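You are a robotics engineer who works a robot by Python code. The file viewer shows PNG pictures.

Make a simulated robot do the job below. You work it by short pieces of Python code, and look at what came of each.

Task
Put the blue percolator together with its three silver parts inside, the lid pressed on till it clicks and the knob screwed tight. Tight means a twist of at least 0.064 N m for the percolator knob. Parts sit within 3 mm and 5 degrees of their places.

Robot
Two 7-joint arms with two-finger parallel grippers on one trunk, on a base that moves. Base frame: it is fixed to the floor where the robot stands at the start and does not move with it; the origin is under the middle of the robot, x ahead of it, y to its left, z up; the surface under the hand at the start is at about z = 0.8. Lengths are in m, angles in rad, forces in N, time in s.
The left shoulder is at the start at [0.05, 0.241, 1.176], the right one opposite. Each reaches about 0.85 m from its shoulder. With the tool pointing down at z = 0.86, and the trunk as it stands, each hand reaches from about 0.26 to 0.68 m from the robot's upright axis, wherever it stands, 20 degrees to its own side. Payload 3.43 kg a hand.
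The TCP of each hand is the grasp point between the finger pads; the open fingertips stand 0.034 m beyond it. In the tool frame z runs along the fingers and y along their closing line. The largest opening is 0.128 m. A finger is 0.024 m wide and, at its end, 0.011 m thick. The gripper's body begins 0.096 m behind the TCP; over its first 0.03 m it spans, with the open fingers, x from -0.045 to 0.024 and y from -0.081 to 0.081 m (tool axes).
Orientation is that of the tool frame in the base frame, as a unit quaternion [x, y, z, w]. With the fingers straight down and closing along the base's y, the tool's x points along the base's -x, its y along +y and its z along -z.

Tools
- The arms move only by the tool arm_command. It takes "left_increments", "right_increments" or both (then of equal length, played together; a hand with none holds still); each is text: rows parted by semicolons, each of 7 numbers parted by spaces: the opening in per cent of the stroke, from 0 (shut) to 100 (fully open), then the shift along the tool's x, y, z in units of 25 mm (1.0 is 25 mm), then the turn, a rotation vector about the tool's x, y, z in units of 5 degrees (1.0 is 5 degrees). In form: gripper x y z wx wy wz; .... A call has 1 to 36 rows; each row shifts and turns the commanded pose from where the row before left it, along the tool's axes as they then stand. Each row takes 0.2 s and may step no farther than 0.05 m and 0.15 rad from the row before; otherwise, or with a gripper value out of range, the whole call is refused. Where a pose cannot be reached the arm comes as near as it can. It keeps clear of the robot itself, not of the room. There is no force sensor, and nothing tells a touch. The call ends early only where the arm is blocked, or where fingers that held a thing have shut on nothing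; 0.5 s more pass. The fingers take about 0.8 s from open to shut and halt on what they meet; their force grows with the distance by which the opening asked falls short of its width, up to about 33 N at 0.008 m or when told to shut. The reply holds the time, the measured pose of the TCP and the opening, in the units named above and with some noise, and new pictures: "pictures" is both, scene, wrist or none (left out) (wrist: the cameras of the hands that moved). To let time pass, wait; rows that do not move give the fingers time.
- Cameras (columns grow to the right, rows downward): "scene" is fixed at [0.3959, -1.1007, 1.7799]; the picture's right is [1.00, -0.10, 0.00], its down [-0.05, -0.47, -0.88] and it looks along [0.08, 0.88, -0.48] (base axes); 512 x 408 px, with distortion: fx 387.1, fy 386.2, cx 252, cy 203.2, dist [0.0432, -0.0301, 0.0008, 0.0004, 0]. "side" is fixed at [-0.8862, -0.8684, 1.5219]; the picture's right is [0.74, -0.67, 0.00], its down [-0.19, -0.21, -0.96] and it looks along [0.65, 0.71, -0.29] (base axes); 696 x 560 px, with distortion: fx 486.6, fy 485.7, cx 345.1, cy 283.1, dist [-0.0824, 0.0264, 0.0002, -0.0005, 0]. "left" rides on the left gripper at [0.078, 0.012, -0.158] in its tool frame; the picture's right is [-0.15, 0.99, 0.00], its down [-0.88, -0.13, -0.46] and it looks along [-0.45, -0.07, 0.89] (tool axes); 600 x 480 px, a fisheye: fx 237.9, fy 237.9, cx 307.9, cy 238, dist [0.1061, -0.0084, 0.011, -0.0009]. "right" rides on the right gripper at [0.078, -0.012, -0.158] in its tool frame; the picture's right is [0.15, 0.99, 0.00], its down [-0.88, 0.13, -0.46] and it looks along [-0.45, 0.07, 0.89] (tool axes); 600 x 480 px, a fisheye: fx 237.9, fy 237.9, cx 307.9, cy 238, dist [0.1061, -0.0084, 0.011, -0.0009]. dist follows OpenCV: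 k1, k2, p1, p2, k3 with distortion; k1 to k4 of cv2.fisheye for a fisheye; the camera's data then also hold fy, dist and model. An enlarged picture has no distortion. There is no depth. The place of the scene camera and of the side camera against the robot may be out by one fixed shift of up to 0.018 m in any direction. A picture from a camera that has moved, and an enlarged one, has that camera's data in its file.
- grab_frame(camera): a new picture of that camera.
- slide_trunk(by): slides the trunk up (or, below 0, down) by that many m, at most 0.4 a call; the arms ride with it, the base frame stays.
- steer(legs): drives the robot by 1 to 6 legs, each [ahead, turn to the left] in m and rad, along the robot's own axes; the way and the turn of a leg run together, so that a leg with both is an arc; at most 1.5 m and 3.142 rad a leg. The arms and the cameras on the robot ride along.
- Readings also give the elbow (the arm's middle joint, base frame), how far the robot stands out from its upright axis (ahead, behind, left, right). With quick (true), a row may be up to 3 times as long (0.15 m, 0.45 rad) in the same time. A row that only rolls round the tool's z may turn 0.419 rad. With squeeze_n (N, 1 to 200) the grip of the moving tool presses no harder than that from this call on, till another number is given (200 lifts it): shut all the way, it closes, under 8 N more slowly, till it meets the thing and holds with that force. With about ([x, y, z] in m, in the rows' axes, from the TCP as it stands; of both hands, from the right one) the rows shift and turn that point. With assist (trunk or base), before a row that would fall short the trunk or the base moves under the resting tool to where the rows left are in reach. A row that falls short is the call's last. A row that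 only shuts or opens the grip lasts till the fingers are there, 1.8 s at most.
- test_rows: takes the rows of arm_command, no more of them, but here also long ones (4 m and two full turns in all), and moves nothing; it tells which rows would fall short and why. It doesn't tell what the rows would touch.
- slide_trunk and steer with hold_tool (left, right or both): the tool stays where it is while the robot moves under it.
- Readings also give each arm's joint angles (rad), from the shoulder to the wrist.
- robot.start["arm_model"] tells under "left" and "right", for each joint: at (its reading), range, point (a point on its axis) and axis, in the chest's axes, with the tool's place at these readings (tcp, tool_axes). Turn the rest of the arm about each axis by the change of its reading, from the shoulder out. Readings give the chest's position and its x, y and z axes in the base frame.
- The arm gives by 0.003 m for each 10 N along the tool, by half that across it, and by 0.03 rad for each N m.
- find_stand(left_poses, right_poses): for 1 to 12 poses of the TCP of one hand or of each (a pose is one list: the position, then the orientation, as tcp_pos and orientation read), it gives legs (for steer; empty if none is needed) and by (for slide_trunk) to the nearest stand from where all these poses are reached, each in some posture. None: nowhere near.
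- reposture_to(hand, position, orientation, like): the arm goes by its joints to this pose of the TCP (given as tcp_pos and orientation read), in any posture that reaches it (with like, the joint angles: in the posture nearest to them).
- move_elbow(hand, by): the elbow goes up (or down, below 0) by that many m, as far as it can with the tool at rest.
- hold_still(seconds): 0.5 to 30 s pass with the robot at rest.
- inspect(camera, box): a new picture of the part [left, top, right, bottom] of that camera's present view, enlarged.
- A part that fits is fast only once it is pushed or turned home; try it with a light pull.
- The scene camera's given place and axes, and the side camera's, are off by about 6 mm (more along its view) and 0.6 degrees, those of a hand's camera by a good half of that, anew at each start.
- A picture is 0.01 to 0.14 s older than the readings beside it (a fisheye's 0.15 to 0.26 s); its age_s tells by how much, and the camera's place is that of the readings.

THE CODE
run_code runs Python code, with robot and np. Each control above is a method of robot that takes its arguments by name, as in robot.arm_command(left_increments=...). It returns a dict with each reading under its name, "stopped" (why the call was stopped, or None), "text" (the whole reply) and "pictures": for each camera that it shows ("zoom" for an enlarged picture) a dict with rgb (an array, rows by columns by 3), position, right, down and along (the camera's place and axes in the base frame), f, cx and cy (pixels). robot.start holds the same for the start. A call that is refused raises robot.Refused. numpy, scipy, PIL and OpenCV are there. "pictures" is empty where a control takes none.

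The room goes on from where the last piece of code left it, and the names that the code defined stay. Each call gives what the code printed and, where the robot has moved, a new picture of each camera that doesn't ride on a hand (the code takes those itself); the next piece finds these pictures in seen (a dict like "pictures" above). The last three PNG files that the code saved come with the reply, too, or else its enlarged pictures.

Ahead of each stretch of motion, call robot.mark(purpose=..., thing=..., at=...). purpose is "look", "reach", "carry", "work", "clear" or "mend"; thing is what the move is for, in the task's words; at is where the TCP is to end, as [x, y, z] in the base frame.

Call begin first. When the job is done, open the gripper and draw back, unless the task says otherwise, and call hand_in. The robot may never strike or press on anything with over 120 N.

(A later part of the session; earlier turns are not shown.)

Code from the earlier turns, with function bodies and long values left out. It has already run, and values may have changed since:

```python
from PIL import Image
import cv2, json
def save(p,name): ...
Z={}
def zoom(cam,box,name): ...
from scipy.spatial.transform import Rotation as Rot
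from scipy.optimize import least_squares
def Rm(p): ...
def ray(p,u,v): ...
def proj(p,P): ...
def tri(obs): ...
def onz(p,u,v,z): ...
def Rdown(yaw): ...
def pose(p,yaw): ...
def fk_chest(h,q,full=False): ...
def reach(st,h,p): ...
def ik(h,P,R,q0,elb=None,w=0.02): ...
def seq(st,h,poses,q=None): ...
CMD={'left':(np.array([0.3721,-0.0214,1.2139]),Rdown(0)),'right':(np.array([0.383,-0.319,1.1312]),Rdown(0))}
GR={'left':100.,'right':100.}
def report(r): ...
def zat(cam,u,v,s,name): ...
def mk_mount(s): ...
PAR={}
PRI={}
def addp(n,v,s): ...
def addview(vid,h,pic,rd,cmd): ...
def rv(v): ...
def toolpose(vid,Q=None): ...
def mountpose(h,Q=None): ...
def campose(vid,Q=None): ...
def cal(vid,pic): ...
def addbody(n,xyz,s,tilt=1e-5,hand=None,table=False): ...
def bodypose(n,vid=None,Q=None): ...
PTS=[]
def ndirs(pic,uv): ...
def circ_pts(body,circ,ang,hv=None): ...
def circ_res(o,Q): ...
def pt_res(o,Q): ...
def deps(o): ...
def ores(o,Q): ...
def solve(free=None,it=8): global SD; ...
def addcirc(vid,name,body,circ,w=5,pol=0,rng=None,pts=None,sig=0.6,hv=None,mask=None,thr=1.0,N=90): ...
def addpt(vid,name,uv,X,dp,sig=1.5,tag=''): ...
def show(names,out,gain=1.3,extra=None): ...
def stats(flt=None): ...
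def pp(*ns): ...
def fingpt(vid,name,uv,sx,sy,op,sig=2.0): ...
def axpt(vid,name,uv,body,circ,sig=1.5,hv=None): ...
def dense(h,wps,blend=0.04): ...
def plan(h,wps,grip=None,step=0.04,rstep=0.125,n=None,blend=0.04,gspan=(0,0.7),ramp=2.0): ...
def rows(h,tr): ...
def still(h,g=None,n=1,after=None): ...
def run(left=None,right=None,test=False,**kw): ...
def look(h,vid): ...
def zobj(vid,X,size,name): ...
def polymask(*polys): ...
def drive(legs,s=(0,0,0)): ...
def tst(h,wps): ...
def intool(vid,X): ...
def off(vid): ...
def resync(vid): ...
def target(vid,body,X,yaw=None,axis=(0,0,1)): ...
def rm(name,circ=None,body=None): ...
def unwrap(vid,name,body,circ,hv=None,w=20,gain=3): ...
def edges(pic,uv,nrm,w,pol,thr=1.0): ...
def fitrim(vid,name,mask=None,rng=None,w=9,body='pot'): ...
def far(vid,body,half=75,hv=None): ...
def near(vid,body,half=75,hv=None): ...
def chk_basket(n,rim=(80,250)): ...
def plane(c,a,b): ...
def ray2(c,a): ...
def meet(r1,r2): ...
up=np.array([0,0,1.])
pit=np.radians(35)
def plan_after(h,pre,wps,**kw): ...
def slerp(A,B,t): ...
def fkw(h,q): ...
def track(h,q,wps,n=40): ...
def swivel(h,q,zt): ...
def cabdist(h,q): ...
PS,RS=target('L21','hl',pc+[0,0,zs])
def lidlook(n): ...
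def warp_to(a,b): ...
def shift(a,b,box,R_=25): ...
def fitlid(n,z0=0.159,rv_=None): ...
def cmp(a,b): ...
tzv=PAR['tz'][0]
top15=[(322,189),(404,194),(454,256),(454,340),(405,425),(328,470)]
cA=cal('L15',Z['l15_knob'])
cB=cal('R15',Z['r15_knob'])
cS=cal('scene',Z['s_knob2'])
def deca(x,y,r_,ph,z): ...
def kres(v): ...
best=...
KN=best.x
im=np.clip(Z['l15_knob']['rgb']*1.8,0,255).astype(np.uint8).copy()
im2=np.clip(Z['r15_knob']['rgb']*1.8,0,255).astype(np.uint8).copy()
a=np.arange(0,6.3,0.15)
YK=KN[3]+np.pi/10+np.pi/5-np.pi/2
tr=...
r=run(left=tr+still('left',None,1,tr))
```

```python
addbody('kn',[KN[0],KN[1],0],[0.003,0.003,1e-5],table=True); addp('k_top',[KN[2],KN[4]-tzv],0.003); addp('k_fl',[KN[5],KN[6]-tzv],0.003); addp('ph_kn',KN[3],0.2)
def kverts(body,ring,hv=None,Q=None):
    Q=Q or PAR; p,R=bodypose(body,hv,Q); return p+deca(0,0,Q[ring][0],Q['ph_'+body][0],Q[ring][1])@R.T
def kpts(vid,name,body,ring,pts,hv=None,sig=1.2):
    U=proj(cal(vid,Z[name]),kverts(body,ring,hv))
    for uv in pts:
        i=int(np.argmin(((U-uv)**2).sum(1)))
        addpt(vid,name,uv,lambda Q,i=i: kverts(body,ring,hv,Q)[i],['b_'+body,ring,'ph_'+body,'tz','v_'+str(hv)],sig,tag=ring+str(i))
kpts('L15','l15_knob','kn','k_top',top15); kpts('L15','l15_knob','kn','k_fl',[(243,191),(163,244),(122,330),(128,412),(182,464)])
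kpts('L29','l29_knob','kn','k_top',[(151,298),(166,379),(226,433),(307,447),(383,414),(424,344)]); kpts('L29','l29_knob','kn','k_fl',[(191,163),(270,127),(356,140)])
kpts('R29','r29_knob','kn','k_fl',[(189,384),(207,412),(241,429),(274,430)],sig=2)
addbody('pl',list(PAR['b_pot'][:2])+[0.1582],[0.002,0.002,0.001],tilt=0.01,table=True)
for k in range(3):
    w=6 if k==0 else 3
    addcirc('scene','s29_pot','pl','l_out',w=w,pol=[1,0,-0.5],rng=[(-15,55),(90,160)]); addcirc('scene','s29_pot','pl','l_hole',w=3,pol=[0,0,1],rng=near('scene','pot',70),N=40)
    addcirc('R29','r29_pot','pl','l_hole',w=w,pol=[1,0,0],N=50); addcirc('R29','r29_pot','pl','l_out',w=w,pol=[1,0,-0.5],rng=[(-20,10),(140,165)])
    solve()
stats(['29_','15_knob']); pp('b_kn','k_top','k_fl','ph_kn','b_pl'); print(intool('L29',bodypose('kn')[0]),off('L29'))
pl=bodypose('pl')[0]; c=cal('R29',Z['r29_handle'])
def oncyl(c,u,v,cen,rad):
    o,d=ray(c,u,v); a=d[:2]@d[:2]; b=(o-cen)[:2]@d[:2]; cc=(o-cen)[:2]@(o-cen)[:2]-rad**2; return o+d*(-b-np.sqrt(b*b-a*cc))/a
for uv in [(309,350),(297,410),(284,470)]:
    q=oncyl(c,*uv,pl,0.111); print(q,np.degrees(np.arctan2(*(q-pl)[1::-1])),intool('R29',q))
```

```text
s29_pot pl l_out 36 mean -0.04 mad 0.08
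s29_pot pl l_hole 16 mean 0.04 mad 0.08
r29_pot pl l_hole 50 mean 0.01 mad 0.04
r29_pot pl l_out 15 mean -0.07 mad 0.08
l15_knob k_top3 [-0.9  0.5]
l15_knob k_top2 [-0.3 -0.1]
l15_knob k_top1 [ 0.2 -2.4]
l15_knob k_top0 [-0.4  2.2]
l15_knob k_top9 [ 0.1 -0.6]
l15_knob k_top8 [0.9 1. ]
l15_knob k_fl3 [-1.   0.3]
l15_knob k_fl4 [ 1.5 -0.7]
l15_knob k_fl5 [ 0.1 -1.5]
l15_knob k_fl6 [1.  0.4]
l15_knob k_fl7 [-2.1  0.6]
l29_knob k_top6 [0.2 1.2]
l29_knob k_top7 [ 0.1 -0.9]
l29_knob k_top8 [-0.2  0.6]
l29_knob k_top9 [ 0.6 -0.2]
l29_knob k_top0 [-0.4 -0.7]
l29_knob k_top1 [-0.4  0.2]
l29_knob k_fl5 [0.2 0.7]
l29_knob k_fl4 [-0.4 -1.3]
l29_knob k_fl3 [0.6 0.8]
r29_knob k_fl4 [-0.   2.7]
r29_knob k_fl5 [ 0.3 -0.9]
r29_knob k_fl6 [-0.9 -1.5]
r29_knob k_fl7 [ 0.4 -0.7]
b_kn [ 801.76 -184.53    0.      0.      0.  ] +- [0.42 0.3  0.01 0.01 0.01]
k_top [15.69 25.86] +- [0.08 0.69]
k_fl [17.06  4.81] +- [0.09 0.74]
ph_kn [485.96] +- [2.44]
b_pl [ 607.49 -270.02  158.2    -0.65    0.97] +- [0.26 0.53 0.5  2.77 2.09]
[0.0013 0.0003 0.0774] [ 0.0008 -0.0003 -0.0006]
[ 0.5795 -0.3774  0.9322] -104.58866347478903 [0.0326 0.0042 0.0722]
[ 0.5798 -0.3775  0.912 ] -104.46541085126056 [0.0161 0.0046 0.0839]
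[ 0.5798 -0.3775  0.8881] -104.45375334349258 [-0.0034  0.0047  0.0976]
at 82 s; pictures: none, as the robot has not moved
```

```python
resync('L29'); resync('R29')
az=np.radians(-104.5); hd=np.array([np.cos(az),np.sin(az),0])
tz_=-hd*np.cos(pit)-up*np.sin(pit); tx_=-hd*np.sin(pit)+up*np.cos(pit); RH=Rot.from_matrix(np.c_[tx_,np.cross(tz_,tx_),tz_])
PH=np.array([pl[0],pl[1],0.899])+hd*0.118
kn=bodypose('kn')[0]
trR=plan('right',[(PH-0.055*tz_,RH),(PH,None)],step=0.02,blend=0.01)
trL=plan('left',[(kn+[0,0,0.0445],Rdown(YK))],step=0.012,n=len(trR))
robot.mark(purpose='reach',thing='knob (left hand) and the percolator\'s handle (right hand)',at=[float(x) for x in kn+[0,0,0.0445]])
r=run(left=trL+still('left',None,1,trL)+still('left',0,1,trL),right=trR+still('right',None,1,trR)+still('right',0,1,trR),squeeze_n=15)
if 0.024<r['left_grip_width']<0.035:
    look('left','L30'); zat('left',306,212,70,'l30_knob'); zoom('scene',[258,280,343,348],'s30_pot')
    print(shift('s29_pot','s30_pot',(215,135,285,188)),shift('s29_pot','s30_pot',(205,298,260,330)))
    hole=pl+[0,0,PAR['c_l_hole'][1]]; c=CMD['left'][0]; Y0=1.25
    print(track('left',r['left_joint angles'],[([c[0],c[1],1.05],Rdown(0.4)),(hole+[0,0,0.05],Rdown(Y0))]))
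    robot.mark(purpose='carry',thing='knob',at=[float(x) for x in hole+[0,0,0.04]])
    tr=plan('left',[([c[0],c[1],0.88],None),([c[0]-0.05,c[1]-0.02,1.07],Rdown(0.25)),(hole+[0,0,0.08],Rdown(Y0-0.08)),(hole+[0,0,0.0445+0.008],Rdown(Y0))],step=0.03,rstep=0.14,blend=[0.02,0.06,0.015],ramp=2.5)
    r=run(left=tr+still('left',None,1,tr))
    if r:
        look('left','L31'); look('right','R31')
        zat('left',306,212,70,'l31_knob'); zat('left',306,195,160,'l31_lid'); zobj('R31',hole,0.13,'r31_pot'); zobj('R31',hole+[0,0,0.015],0.06,'r31_knob'); zoom('scene',[258,275,343,343],'s31_pot')
        show(['l30_knob','l31_knob','l31_lid'],'o1.png',gain=1.8); show(['r31_pot','r31_knob','s31_pot'],'o2.png',gain=1.8)
```

```text
t 85.1 stopped None chest [0.1844, -0.1257, 1.1758] base [0.1815, -0.1293, -0.349]
  left [ 0.7997 -0.1847  0.8435] err mm [-2.1 -0.2  0. ] rot mrad [ 3.9 -2.3 -2.6] grip 0.0321 q [1.632, 0.239, -2.119, 0.93, 1.955, -1.192, 0.806] elbow [0.6207, 0.0312, 1.1814]
  right [ 0.5783 -0.3842  0.8967] err mm [ 0.4  0.1 -2.3] rot mrad [-1.3  1.1  2.6] grip 0.0128 q [1.321, 0.911, -1.67, 1.597, -0.724, 0.901, -1.461] elbow [0.256, -0.6579, 1.125]
[0.12 0.03 1.  ] [0.27 0.11 0.95]
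(array([ 2.2253,  0.1139, -2.1175,  1.5242,  2.2865, -1.2401,  2.6987]), array([0.5574, 0.014 , 1.3565]))
t 89.1 stopped None chest [0.1845, -0.1266, 1.1775] base [0.1815, -0.1293, -0.349]
  left [ 0.6064 -0.271   1.0379] err mm [-1.1 -1.  -0.1] rot mrad [ 1.2 -1.6 -0.2] grip 0.032 q [2.265, 0.089, -2.164, 1.522, 2.344, -1.215, 2.667] elbow [0.5501, 0.008, 1.366]
  right [ 0.5783 -0.3842  0.8967] err mm [ 0.4  0.1 -2.3] rot mrad [-1.4 -0.1 -1.2] grip 0.0126 q [1.319, 0.909, -1.67, 1.597, -0.724, 0.901, -1.461] elbow [0.256, -0.6579, 1.125]
at 89 s; pictures: scene, side, s31_pot.png, o1.png, o2.png
```

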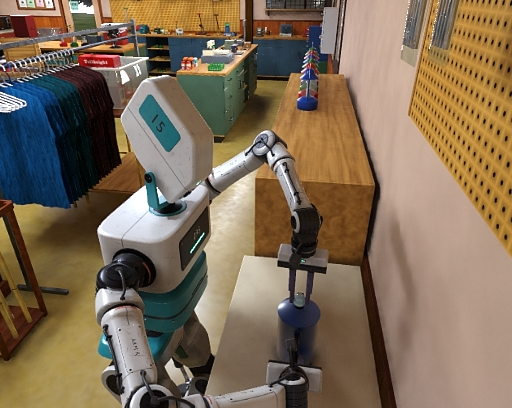

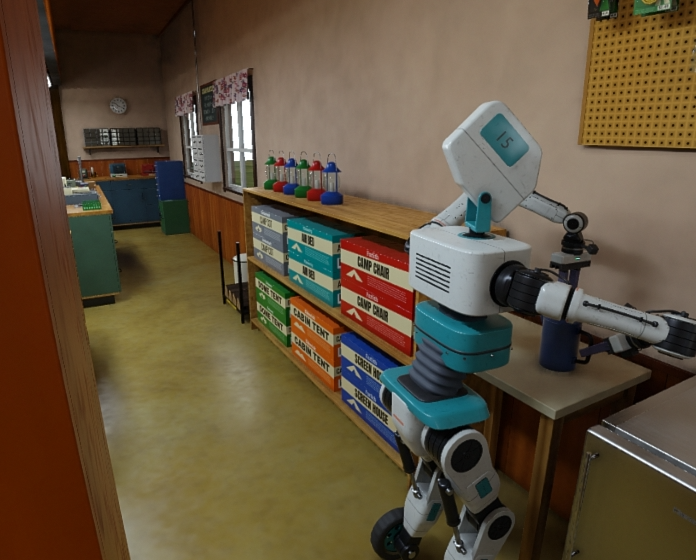

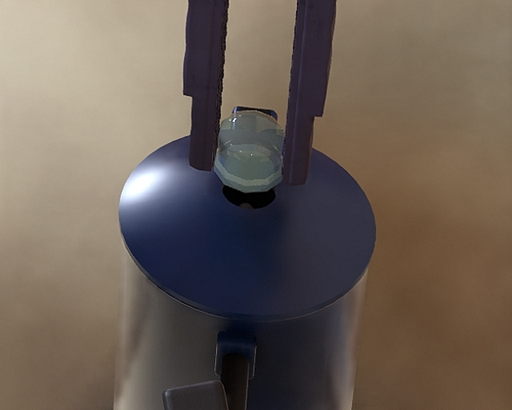

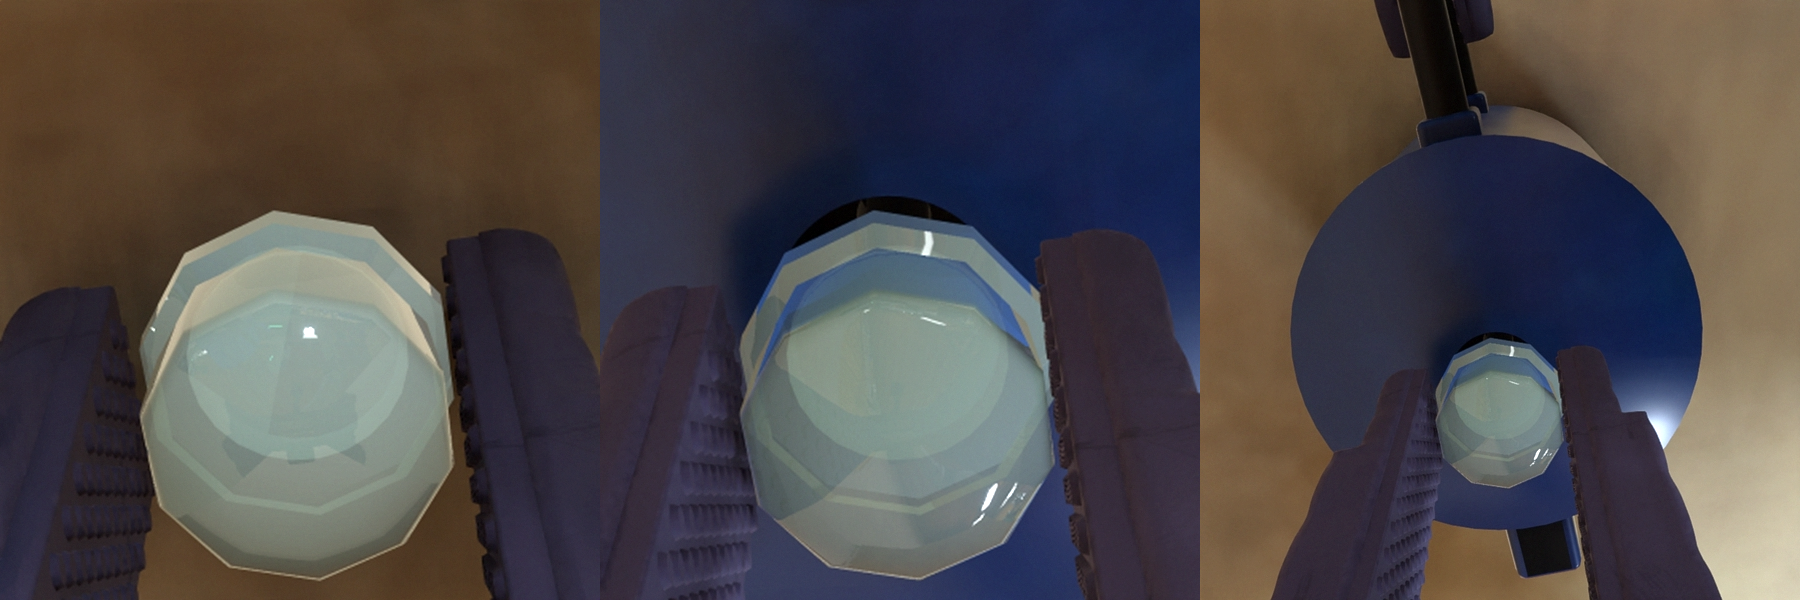

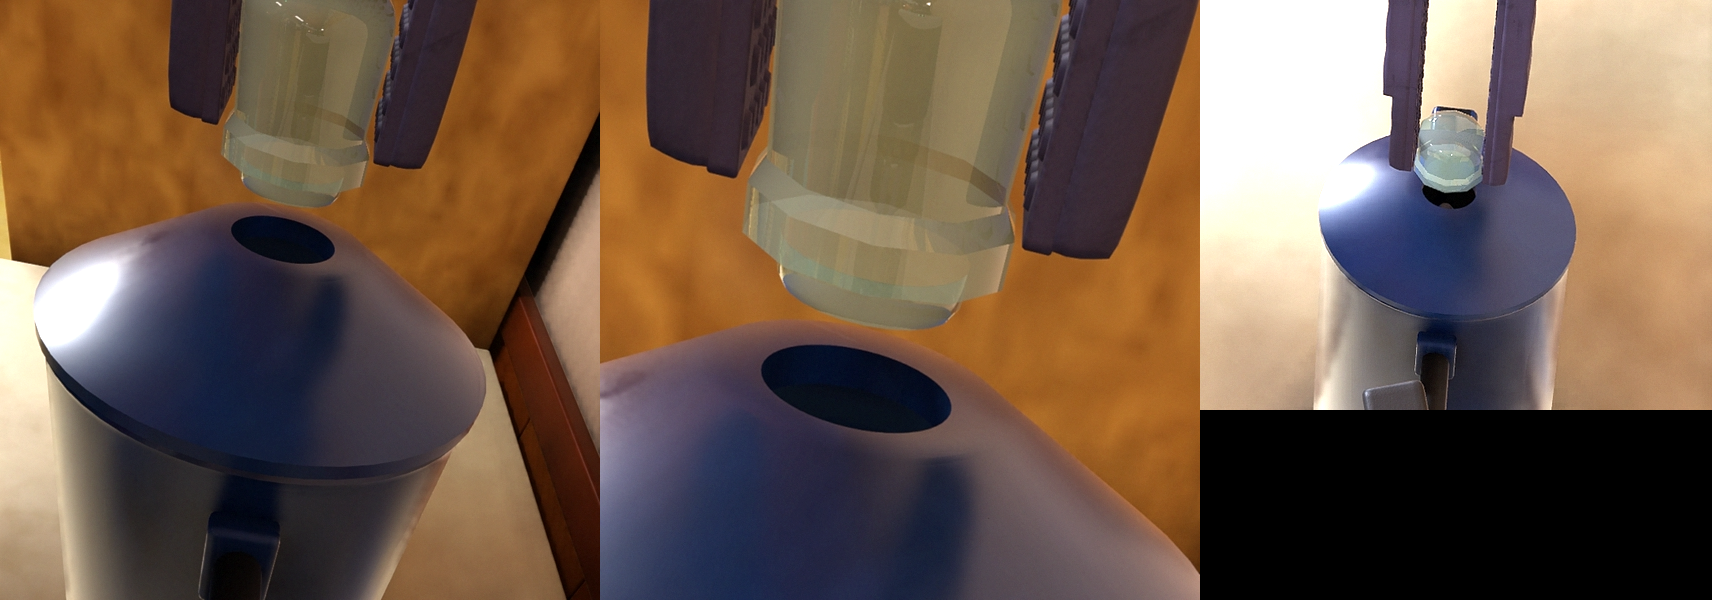

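```python
addbody('hk',[0,0,0.0445],[0.002,0.0005,0.002],tilt=0.01,hand='left'); addp('ph_hk',PAR['ph_kn'][0]-YK,0.1)
kpts('L31','l31_knob','hk','k_top',[(141,411),(158,505),(227,565),(320,579),(406,542),(453,462)]); kpts('L31','l31_knob','hk','k_fl',[(184,253),(275,210),(374,227)])
solve()
mk=polymask([(180,370),(228,368),(240,600),(75,600),(133,452)],[(358,347),(400,347),(445,412),(515,600),(385,600)])
for k in range(3):
    w=8 if k==0 else 3
    addcirc('R31','r31_pot','pl','l_hole',w=w,pol=[1,0,0],N=50); addcirc('R31','r31_pot','pl','l_out',w=w,pol=[1,0,-0.5],rng=[(-30,-5),(160,180)])
    addcirc('L31','l31_lid','pl','l_out',w=w,pol=[1,0,-0.5],rng=far('L31','pl',110),mask=mk); addcirc('L31','l31_lid','pl','l_low',w=w,pol=[1,0,-0.5],rng=[(195,240),(275,315)])
    addcirc('scene','s31_pot','pl','l_out',w=3,pol=[1,0,-0.5],rng=[(-15,30),(120,160)])
    solve()
addcirc('L31','l31_knob','pl','l_hole',w=8,pol=[0,0,1],rng=near('L31','pl',35),N=60,sig=1)
kpts('R31','r31_knob','hk','k_fl',[(144,234),(400,292)],hv='L31',sig=2); solve()
addp('c_k_stub',[0.012,0],[0.002,0.0003]); addcirc('R31','r31_knob','hk','k_stub',pts=[(182,286),(205,308),(250,323),(300,329),(335,324),(355,311)],hv='L31',sig=1.5); solve()
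stats(['31_']); pp('b_hk','ph_hk','b_pl','c_k_stub','k_fl')
hole=bodypose('pl')[0]+[0,0,PAR['c_l_hole'][1]]; p,R=bodypose('hk','L31'); print('stub-hole',p-hole,'axis',R[:,2],off('L31'))
show(['l31_lid','r31_pot','r31_knob'],'o1.png',gain=1.8)
```

```text
Traceback (most recent call last):
  File "code67", line 6, in kpts
    U=proj(cal(vid,Z[name]),kverts(body,ring,hv))
                            ~~~~~~^^^^^^^^^^^^^^
  File "code67", line 4, in kverts
    Q=Q or PAR; p,R=bodypose(body,hv,Q); return p+deca(0,0,Q[ring][0],Q['ph_'+body][0],Q[ring][1])@R.T
                    ~~~~~~~~^^^^^^^^^^^
  File "code13", line 43, in bodypose
    tp,tR=toolpose(vid,Q); return tp+tR@p, tR@R@FLIP
          ~~~~~~~~^^^^^^^
  File "code13", line 24, in toolpose
    Q=Q or PAR; h,p,R=VIEW[vid]; d=Q['v_'+vid]; return p+d[:3], rv(d[3:])@R.as_matrix()
                      ~~~~^^^^^
KeyError: None
at 89 s; pictures: none, as the robot has not moved
```

```python
kpts('L31','l31_knob','hk','k_top',[(141,411),(158,505),(227,565),(320,579),(406,542),(453,462)],hv='L31'); kpts('L31','l31_knob','hk','k_fl',[(184,253),(275,210),(374,227)],hv='L31')
solve()
mk=polymask([(180,370),(228,368),(240,600),(75,600),(133,452)],[(358,347),(400,347),(445,412),(515,600),(385,600)])
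for k in range(3):
    w=8 if k==0 else 3
    addcirc('R31','r31_pot','pl','l_hole',w=w,pol=[1,0,0],N=50); addcirc('R31','r31_pot','pl','l_out',w=w,pol=[1,0,-0.5],rng=[(-30,-5),(160,180)])
    addcirc('L31','l31_lid','pl','l_out',w=w,pol=[1,0,-0.5],rng=far('L31','pl',110),mask=mk); addcirc('L31','l31_lid','pl','l_low',w=w,pol=[1,0,-0.5],rng=[(195,240),(275,315)])
    addcirc('scene','s31_pot','pl','l_out',w=3,pol=[1,0,-0.5],rng=[(-15,30),(120,160)])
    solve()
addcirc('L31','l31_knob','pl','l_hole',w=8,pol=[0,0,1],rng=near('L31','pl',35),N=60,sig=1)
kpts('R31','r31_knob','hk','k_fl',[(144,234),(400,292)],hv='L31',sig=2); solve()
addp('c_k_stub',[0.012,0],[0.002,0.0003]); addcirc('R31','r31_knob','hk','k_stub',pts=[(182,286),(205,308),(250,323),(300,329),(335,324),(355,311)],hv='L31',sig=1.5); solve()
stats(['31_']); pp('b_hk','ph_hk','b_pl','c_k_stub','k_fl')
hole=bodypose('pl')[0]+[0,0,PAR['c_l_hole'][1]]; p,R=bodypose('hk','L31'); print('stub-hole',p-hole,'axis',R[:,2],off('L31'))
show(['l31_lid','r31_pot','r31_knob'],'o1.png',gain=1.8)
```

```text
r31_pot pl l_hole 50 mean -0.02 mad 0.03
r31_pot pl l_out 12 mean 0.07 mad 0.10
l31_lid pl l_out 35 mean -0.12 mad 0.21
l31_lid pl l_low 22 mean -0.17 mad 0.61
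s31_pot pl l_out 22 mean 0.20 mad 0.21
l31_knob pl l_hole 12 mean 0.25 mad 0.39
r31_knob hk k_stub 6 mean 0.07 mad 0.33
l31_knob k_top6 [-0.3  3.4]
l31_knob k_top7 [-0.1 -2.6]
l31_knob k_top8 [-0.6 -1.1]
l31_knob k_top9 [ 0. -1.]
l31_knob k_top0 [-0.1 -1.4]
l31_knob k_top1 [0.3 1.5]
l31_knob k_fl5 [1.4 0.1]
l31_knob k_fl4 [-0.5  0.7]
l31_knob k_fl3 [-0.8  0.1]
r31_knob k_fl2 [-3.7 -0.5]
r31_knob k_fl6 [ 1.  -0.8]
b_hk [ -2.17  -0.13  44.2   10.5  -10.79] +- [0.24 0.13 0.5  4.89 6.64]
ph_hk [626.15] +- [4.27]
b_pl [ 607.63 -269.86  158.07   -0.17   -0.54] +- [0.21 0.31 0.33 1.97 1.49]
c_k_stub [11.52  0.02] +- [0.28 0.26]
k_fl [17.15  3.8 ] +- [0.07 0.31]
stub-hole [-0.0002  0.0022  0.0085] axis [-0.0133 -0.0083  0.9999] [-0.0009  0.0003  0.    ]
at 89 s; pictures: o1.png
```

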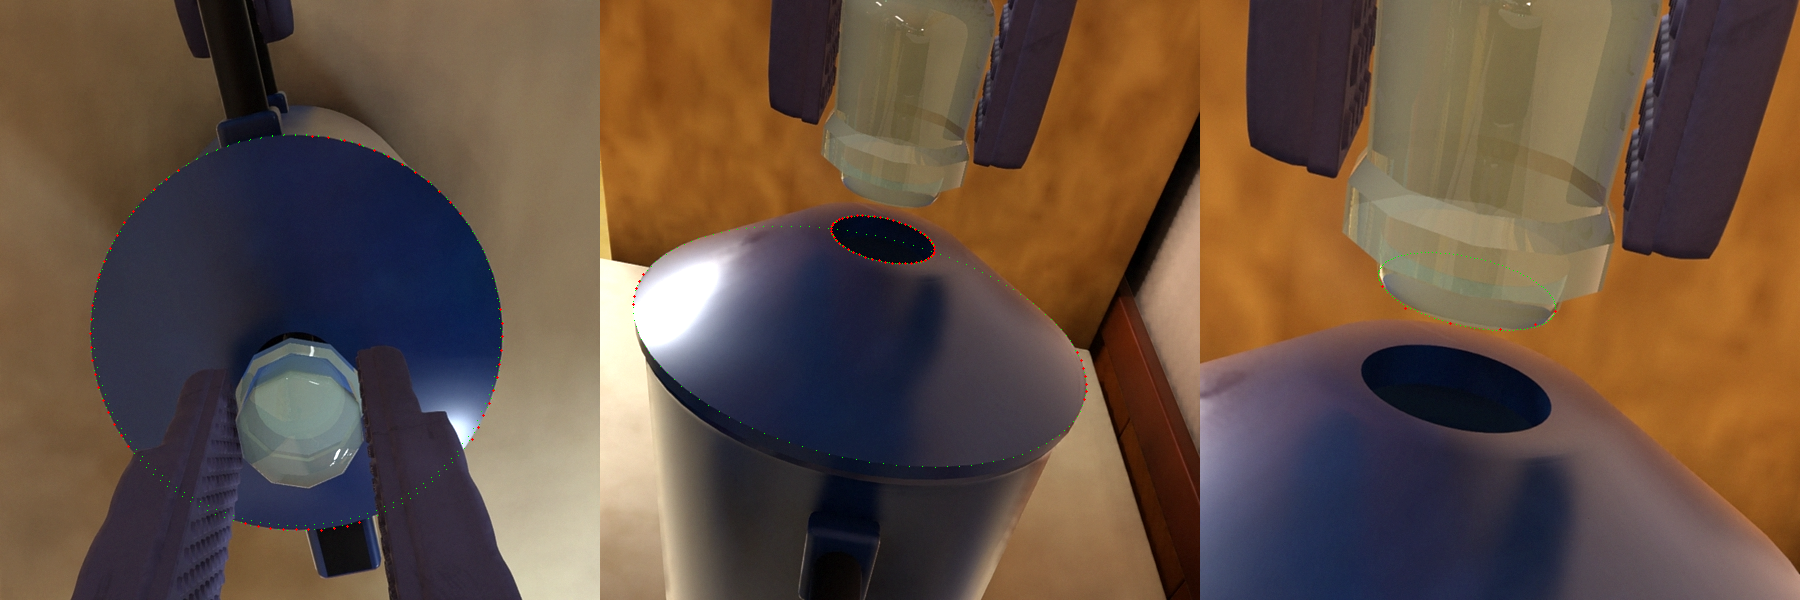

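```python
PRI['b_hk'][1][3:]=0.002; PTS[:]=[o for o in PTS if not(o['name']=='l31_knob' and o['tag'] in('k_top6','k_top7'))]; rm('l31_lid','l_low'); solve()
hole=bodypose('pl')[0]+[0,0,PAR['c_l_hole'][1]]; p,R=bodypose('hk','L31'); print('stub-hole',p-hole,'axis',R[:,2]); pp('b_hk','k_fl')
resync('L31'); PK,RK=target('L31','hk',hole)
tr=[(PK+[0,0,dz],RK,0.) for dz in (0.006,0.003,0.0005,-0.002,-0.004,-0.004)]
r=run(left=tr)
def knoblook(n,gain=1.8):
    look('left','L%d'%n); look('right','R%d'%n)
    zat('left',306,212,70,'l%d_knob'%n); zat('left',306,200,170,'l%d_lid'%n); zobj('R31',hole+[0,0,0.015],0.06,'r%d_knob'%n); zobj('R31',hole,0.13,'r%d_pot'%n); zoom('scene',[258,275,343,343],'s%d_pot'%n)
    show(['l%d_knob'%n,'l%d_lid'%n],'o1.png',gain=gain); show(['r%d_knob'%n,'r%d_pot'%n],'o2.png',gain=gain)
knoblook(32)
```

```text
stub-hole [-0.0003  0.0022  0.0084] axis [-0.0012 -0.0015  1.    ]
b_hk [-2.01  0.   44.19  0.83 -0.22] +- [0.24 0.11 0.5  1.92 1.97]
k_fl [17.13  3.89] +- [0.07 0.3 ]
t 90.4 stopped None chest [0.1842, -0.1261, 1.1777] base [0.1815, -0.1293, -0.349]
  left [ 0.6062 -0.2722  1.0292] err mm [-0.8 -0.4  3.6] rot mrad [ 4.4 -0.1 -2.9] grip 0.032 q [2.244, 0.08, -2.168, 1.517, 2.334, -1.204, 2.67] elbow [0.5493, 0.0102, 1.3607]
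  right [ 0.5784 -0.3842  0.8968] err mm [ 0.5  0.1 -2.2] rot mrad [-4.6 -0.4  0. ] grip 0.0126 q [1.321, 0.909, -1.67, 1.595, -0.726, 0.901, -1.459] elbow [0.2583, -0.6526, 1.1234]
at 90 s; pictures: scene, side, s32_pot.png, o1.png, o2.png
```

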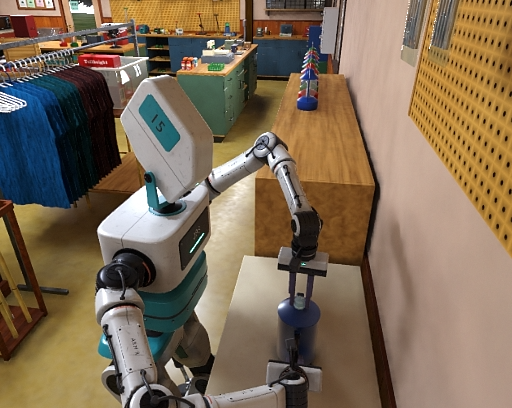

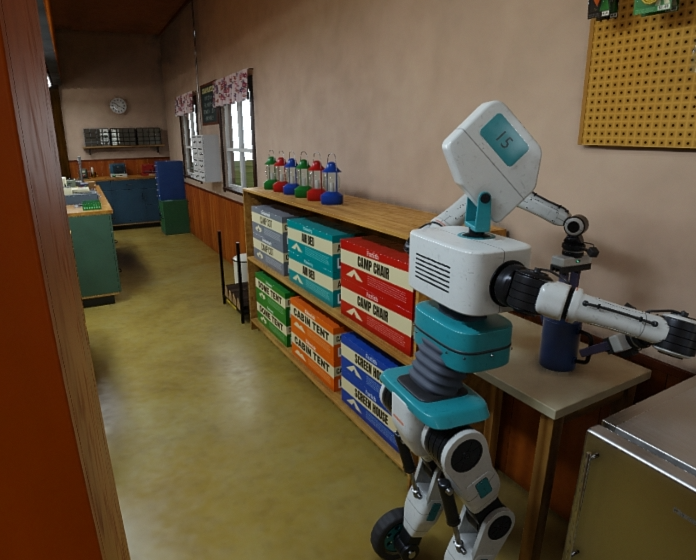

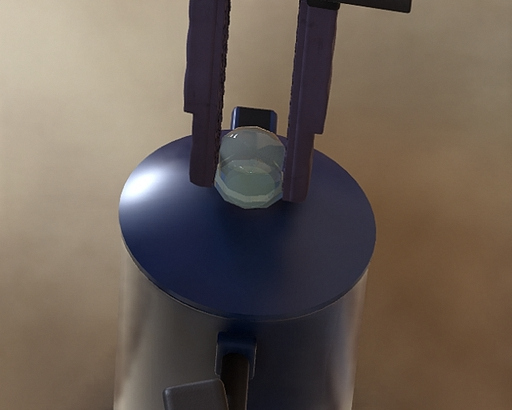

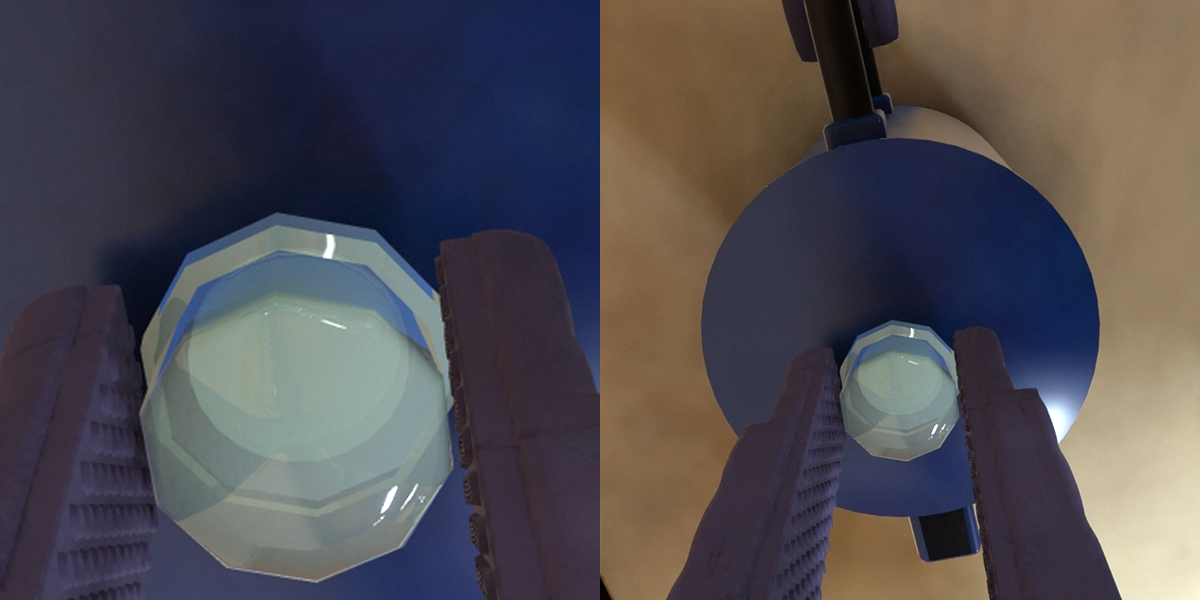

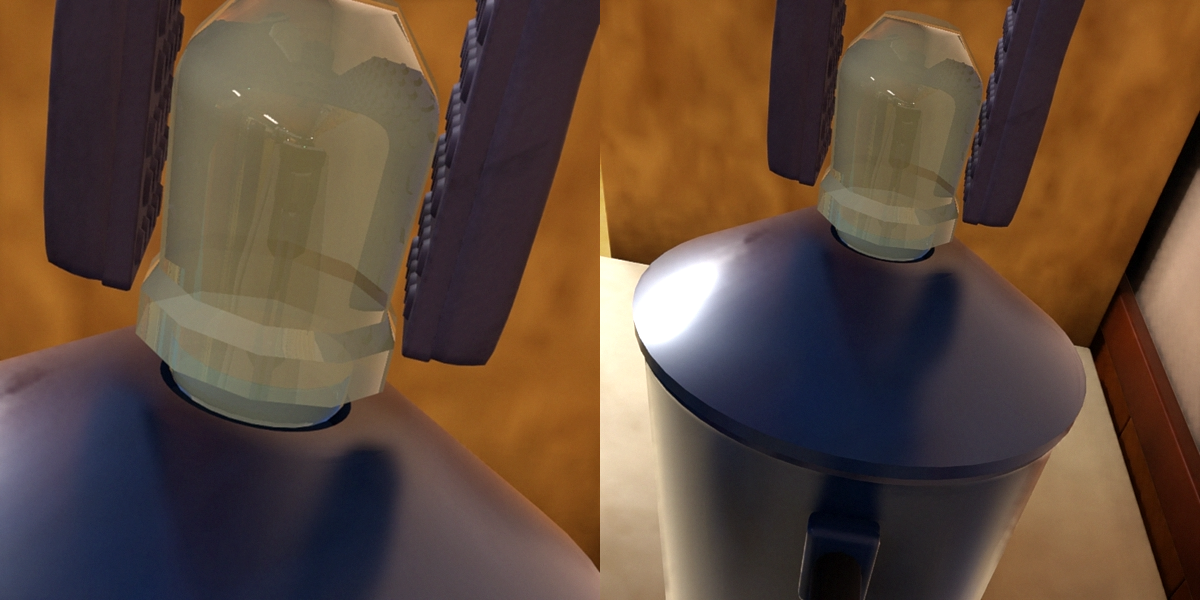

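```python
AB=np.array([PAR['b_hk'][0],0.0,0.0])
def roll(steps,**kw):
    txt='; '.join('0 0 0 0 0 0 %.5f'%(a/np.radians(5)) for a in steps)
    t=robot.test_rows(left_increments=txt)
    if 'every row is in reach' not in t['text']: print(t['text']); return None
    r=robot.arm_command(left_increments=txt,about=[float(x) for x in AB],**kw)
    p,R=CMD['left']; R2=R*Rot.from_euler('z',sum(steps)); CMD['left']=(p+R.apply(AB)-R2.apply(AB),R2); report(r)
    print([l for l in r['text'].split('\n') if 'allow' in l]); return r
robot.mark(purpose='work',thing='knob',at=[float(x) for x in CMD['left'][0]])
r=roll([0.15,0.28]+[0.33]*7+[0.25,0.152])
knoblook(33)
print('knob drop px',shift('r32_knob','r33_knob',(135,285,395,385),60),'lid edge',shift('r32_pot','r33_pot',(150,430,330,560)))
```

```text
t 93.1 stopped None chest [0.1844, -0.1265, 1.177] base [0.1815, -0.1293, -0.349]
  left [ 0.6073 -0.2686  1.0272] err mm [-1.  -0.6  1.6] rot mrad [ 1.6  0.3 -2.5] grip 0.032 q [1.934, 0.223, -1.756, 1.532, 1.929, -1.492, -0.283] elbow [0.6025, 0.0314, 1.2819]
  right [ 0.5781 -0.3843  0.8968] err mm [ 0.2 -0.  -2.2] rot mrad [-2.7 -0.   1.8] grip 0.0126 q [1.321, 0.911, -1.67, 1.599, -0.724, 0.901, -1.459] elbow [0.2562, -0.6579, 1.1225]
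["left joints allow a turn about the tool's z of: [2.793, -3.84]"]
knob drop px [ 0.25 17.77  0.77] lid edge [0.63 0.14 0.96]
at 93 s; pictures: scene, side, s33_pot.png, o1.png, o2.png
```

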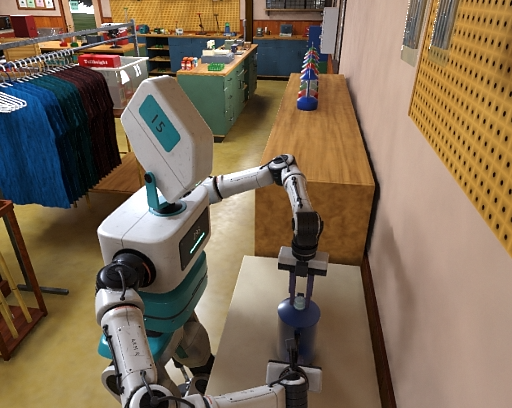

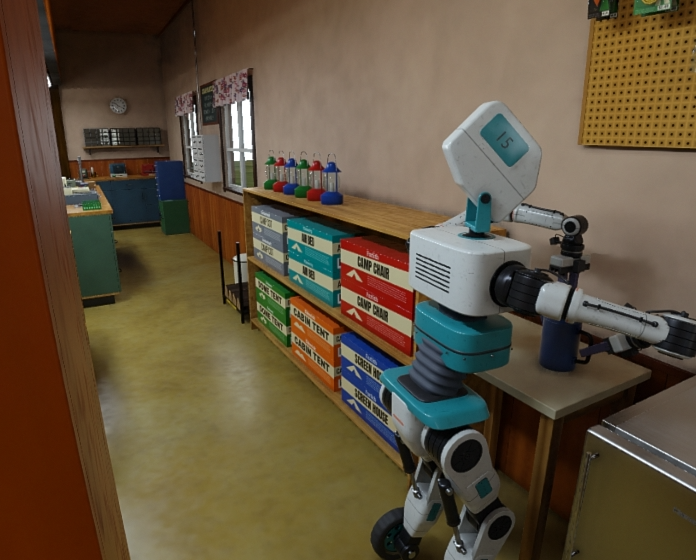

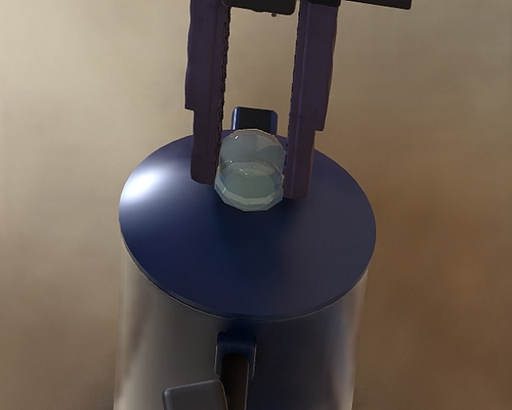

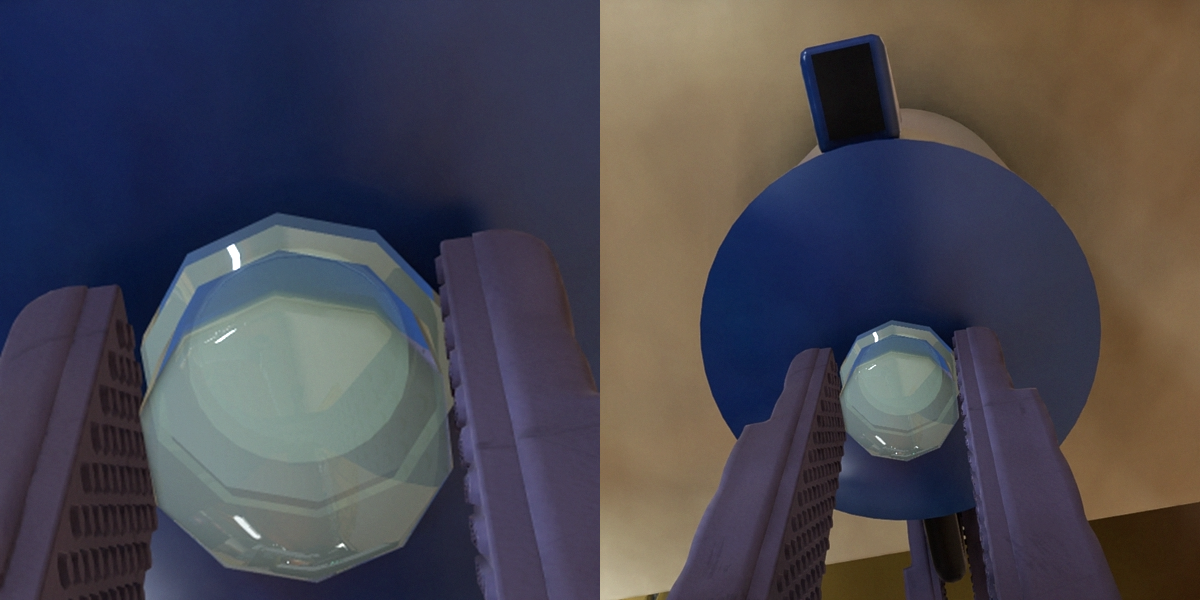

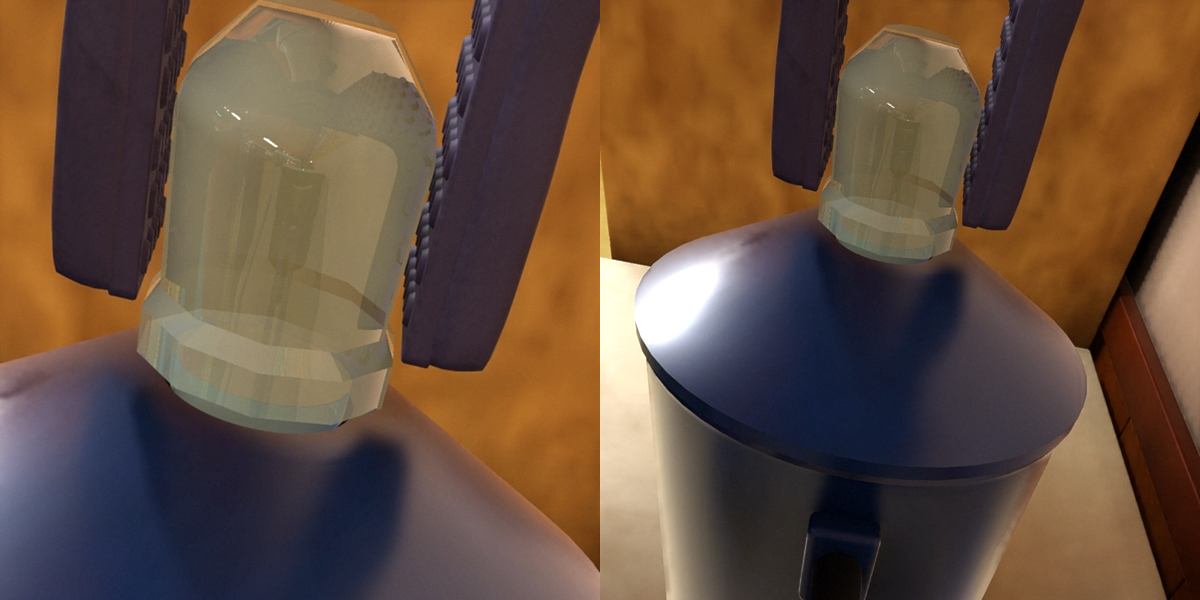

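```python
r=roll([0.15,0.28]+[0.3]*6+[0.19,0.093],squeeze_n=12)
knoblook(34)
print('knob drop px',shift('r33_knob','r34_knob',(135,300,395,400),60),'lid edge',shift('r33_pot','r34_pot',(150,430,330,560)),'in hand',shift('l33_knob','l34_knob',(180,200,380,260)))
```

```text
t 95.5 stopped None chest [0.1849, -0.1257, 1.1748] base [0.1815, -0.1293, -0.349]
  left [ 0.6086 -0.2721  1.0263] err mm [ 0.3 -0.2  0.7] rot mrad [ 5.5  0.  -3.5] grip 0.032 q [1.791, 0.222, -1.576, 1.515, 1.782, -1.63, -2.761] elbow [0.6134, 0.028, 1.243]
  right [ 0.5781 -0.3843  0.8968] err mm [ 0.2 -0.  -2.2] rot mrad [-2.7 -0.   1.8] grip 0.0126 q [1.323, 0.911, -1.67, 1.599, -0.724, 0.901, -1.459] elbow [0.2553, -0.6571, 1.1223]
["left joints allow a turn about the tool's z of: [0.175, -6.283]"]
knob drop px [-1.84 12.72  0.51] lid edge [0.12 0.05 0.97] in hand [-0.19  0.14  0.68]
at 95 s; pictures: scene, side, s34_pot.png, o1.png, o2.png
```

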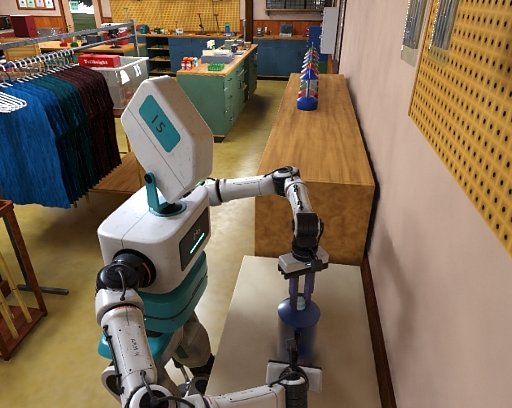

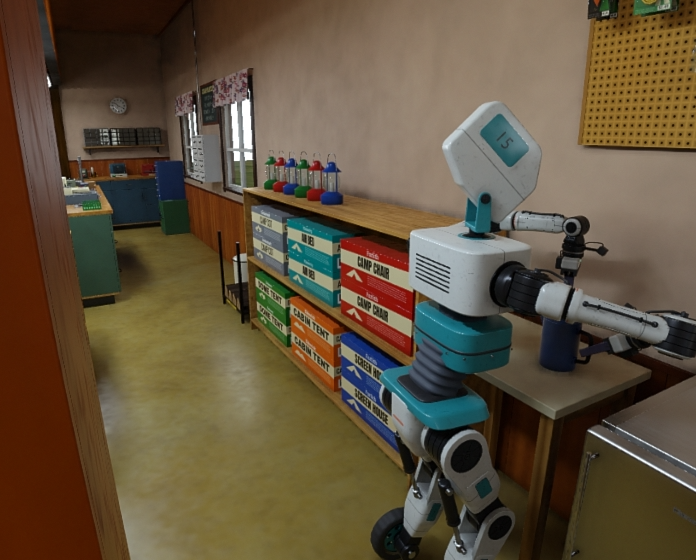

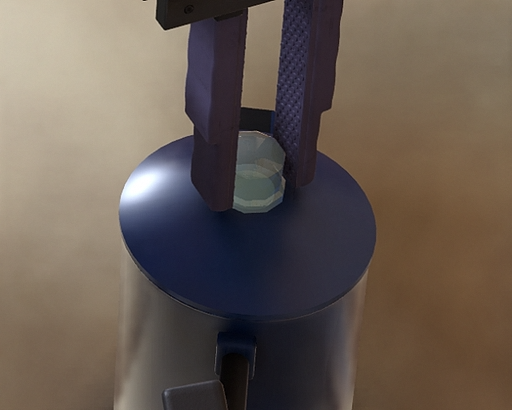

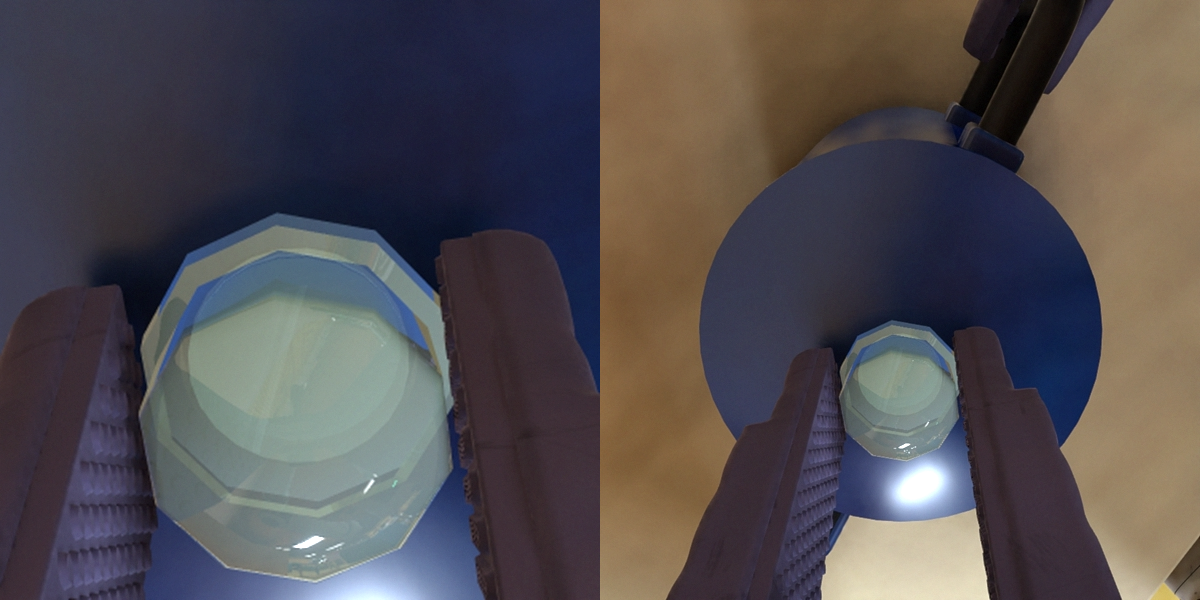

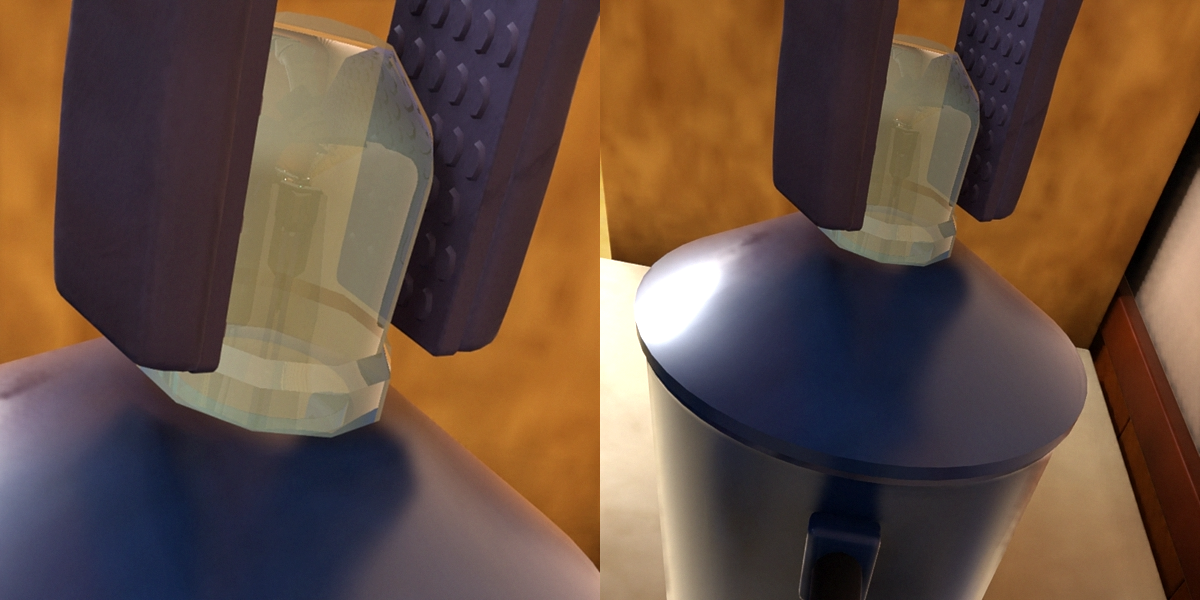

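```python
def rollg(steps,**kw):
    txt='; '.join('%g 0 0 0 0 0 %.5f'%(g,a/np.radians(5)) for g,a in steps)
    t=robot.test_rows(left_increments=txt)
    if 'every row is in reach' not in t['text']: print(t['text']); return None
    r=robot.arm_command(left_increments=txt,about=[float(x) for x in AB],**kw)
    p,R=CMD['left']; R2=R*Rot.from_euler('z',sum(a for g,a in steps)); CMD['left']=(p+R.apply(AB)-R2.apply(AB),R2); GR['left']=steps[-1][0]; report(r)
    print([l for l in r['text'].split('\n') if 'allow' in l]); return r
back=[0.2]+[0.4]*10+[0.198]
r=rollg([(35,0)]+[(35,-a) for a in back]+[(35,0),(0,0)],squeeze_n=12)
knoblook(35)
if r and 0.03<r['left_grip_width']<0.0345:
    r=roll([0.15,0.28]+[0.3]*6+[0.19,0.093])
    knoblook(36)
    print('knob drop px',shift('r34_knob','r36_knob',(235,330,395,430),60),'lid edge',shift('r34_pot','r36_pot',(150,430,330,560)))
    show(['l35_knob','l36_knob','l36_lid'],'o1.png',gain=1.8); show(['r35_knob','r36_knob'],'o2.png',gain=1.8)
```

```text
t 100.5 stopped None chest [0.1839, -0.126, 1.176] base [0.1815, -0.1293, -0.349]
  left [ 0.6056 -0.2712  1.0253] err mm [-0.  -1.3 -0.3] rot mrad [ 1.9 -0.9 -0.9] grip 0.0321 q [2.093, 0.171, -1.963, 1.539, 2.11, -1.33, 1.539] elbow [0.5812, 0.0246, 1.3244]
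  right [ 0.5782 -0.3843  0.8968] err mm [ 0.3 -0.  -2.2] rot mrad [-2.7 -0.   1.8] grip 0.0126 q [1.319, 0.909, -1.67, 1.597, -0.724, 0.901, -1.461] elbow [0.255, -0.6573, 1.1236]
["left joints allow a turn about the tool's z of: [4.538, -1.92]"]
t 103.0 stopped None chest [0.1838, -0.1261, 1.1755] base [0.1815, -0.1293, -0.349]
  left [ 0.6091 -0.2693  1.0262] err mm [-0.2 -0.5  0.6] rot mrad [ 4.4 -1.5  4.3] grip 0.032 q [1.887, 0.225, -1.703, 1.524, 1.881, -1.534, -0.895] elbow [0.6078, 0.0319, 1.2685]
  right [ 0.5779 -0.3845  0.8968] err mm [-0.  -0.2 -2.2] rot mrad [-2.7 -0.   1.8] grip 0.0126 q [1.319, 0.911, -1.67, 1.599, -0.724, 0.901, -1.461] elbow [0.255, -0.6573, 1.1236]
["left joints allow a turn about the tool's z of: [2.094, -4.363]"]
knob drop px [-42.21 -51.3    0.26] lid edge [1.07 0.23 0.96]
at 103 s; pictures: scene, side, s36_pot.png, o1.png, o2.png
```

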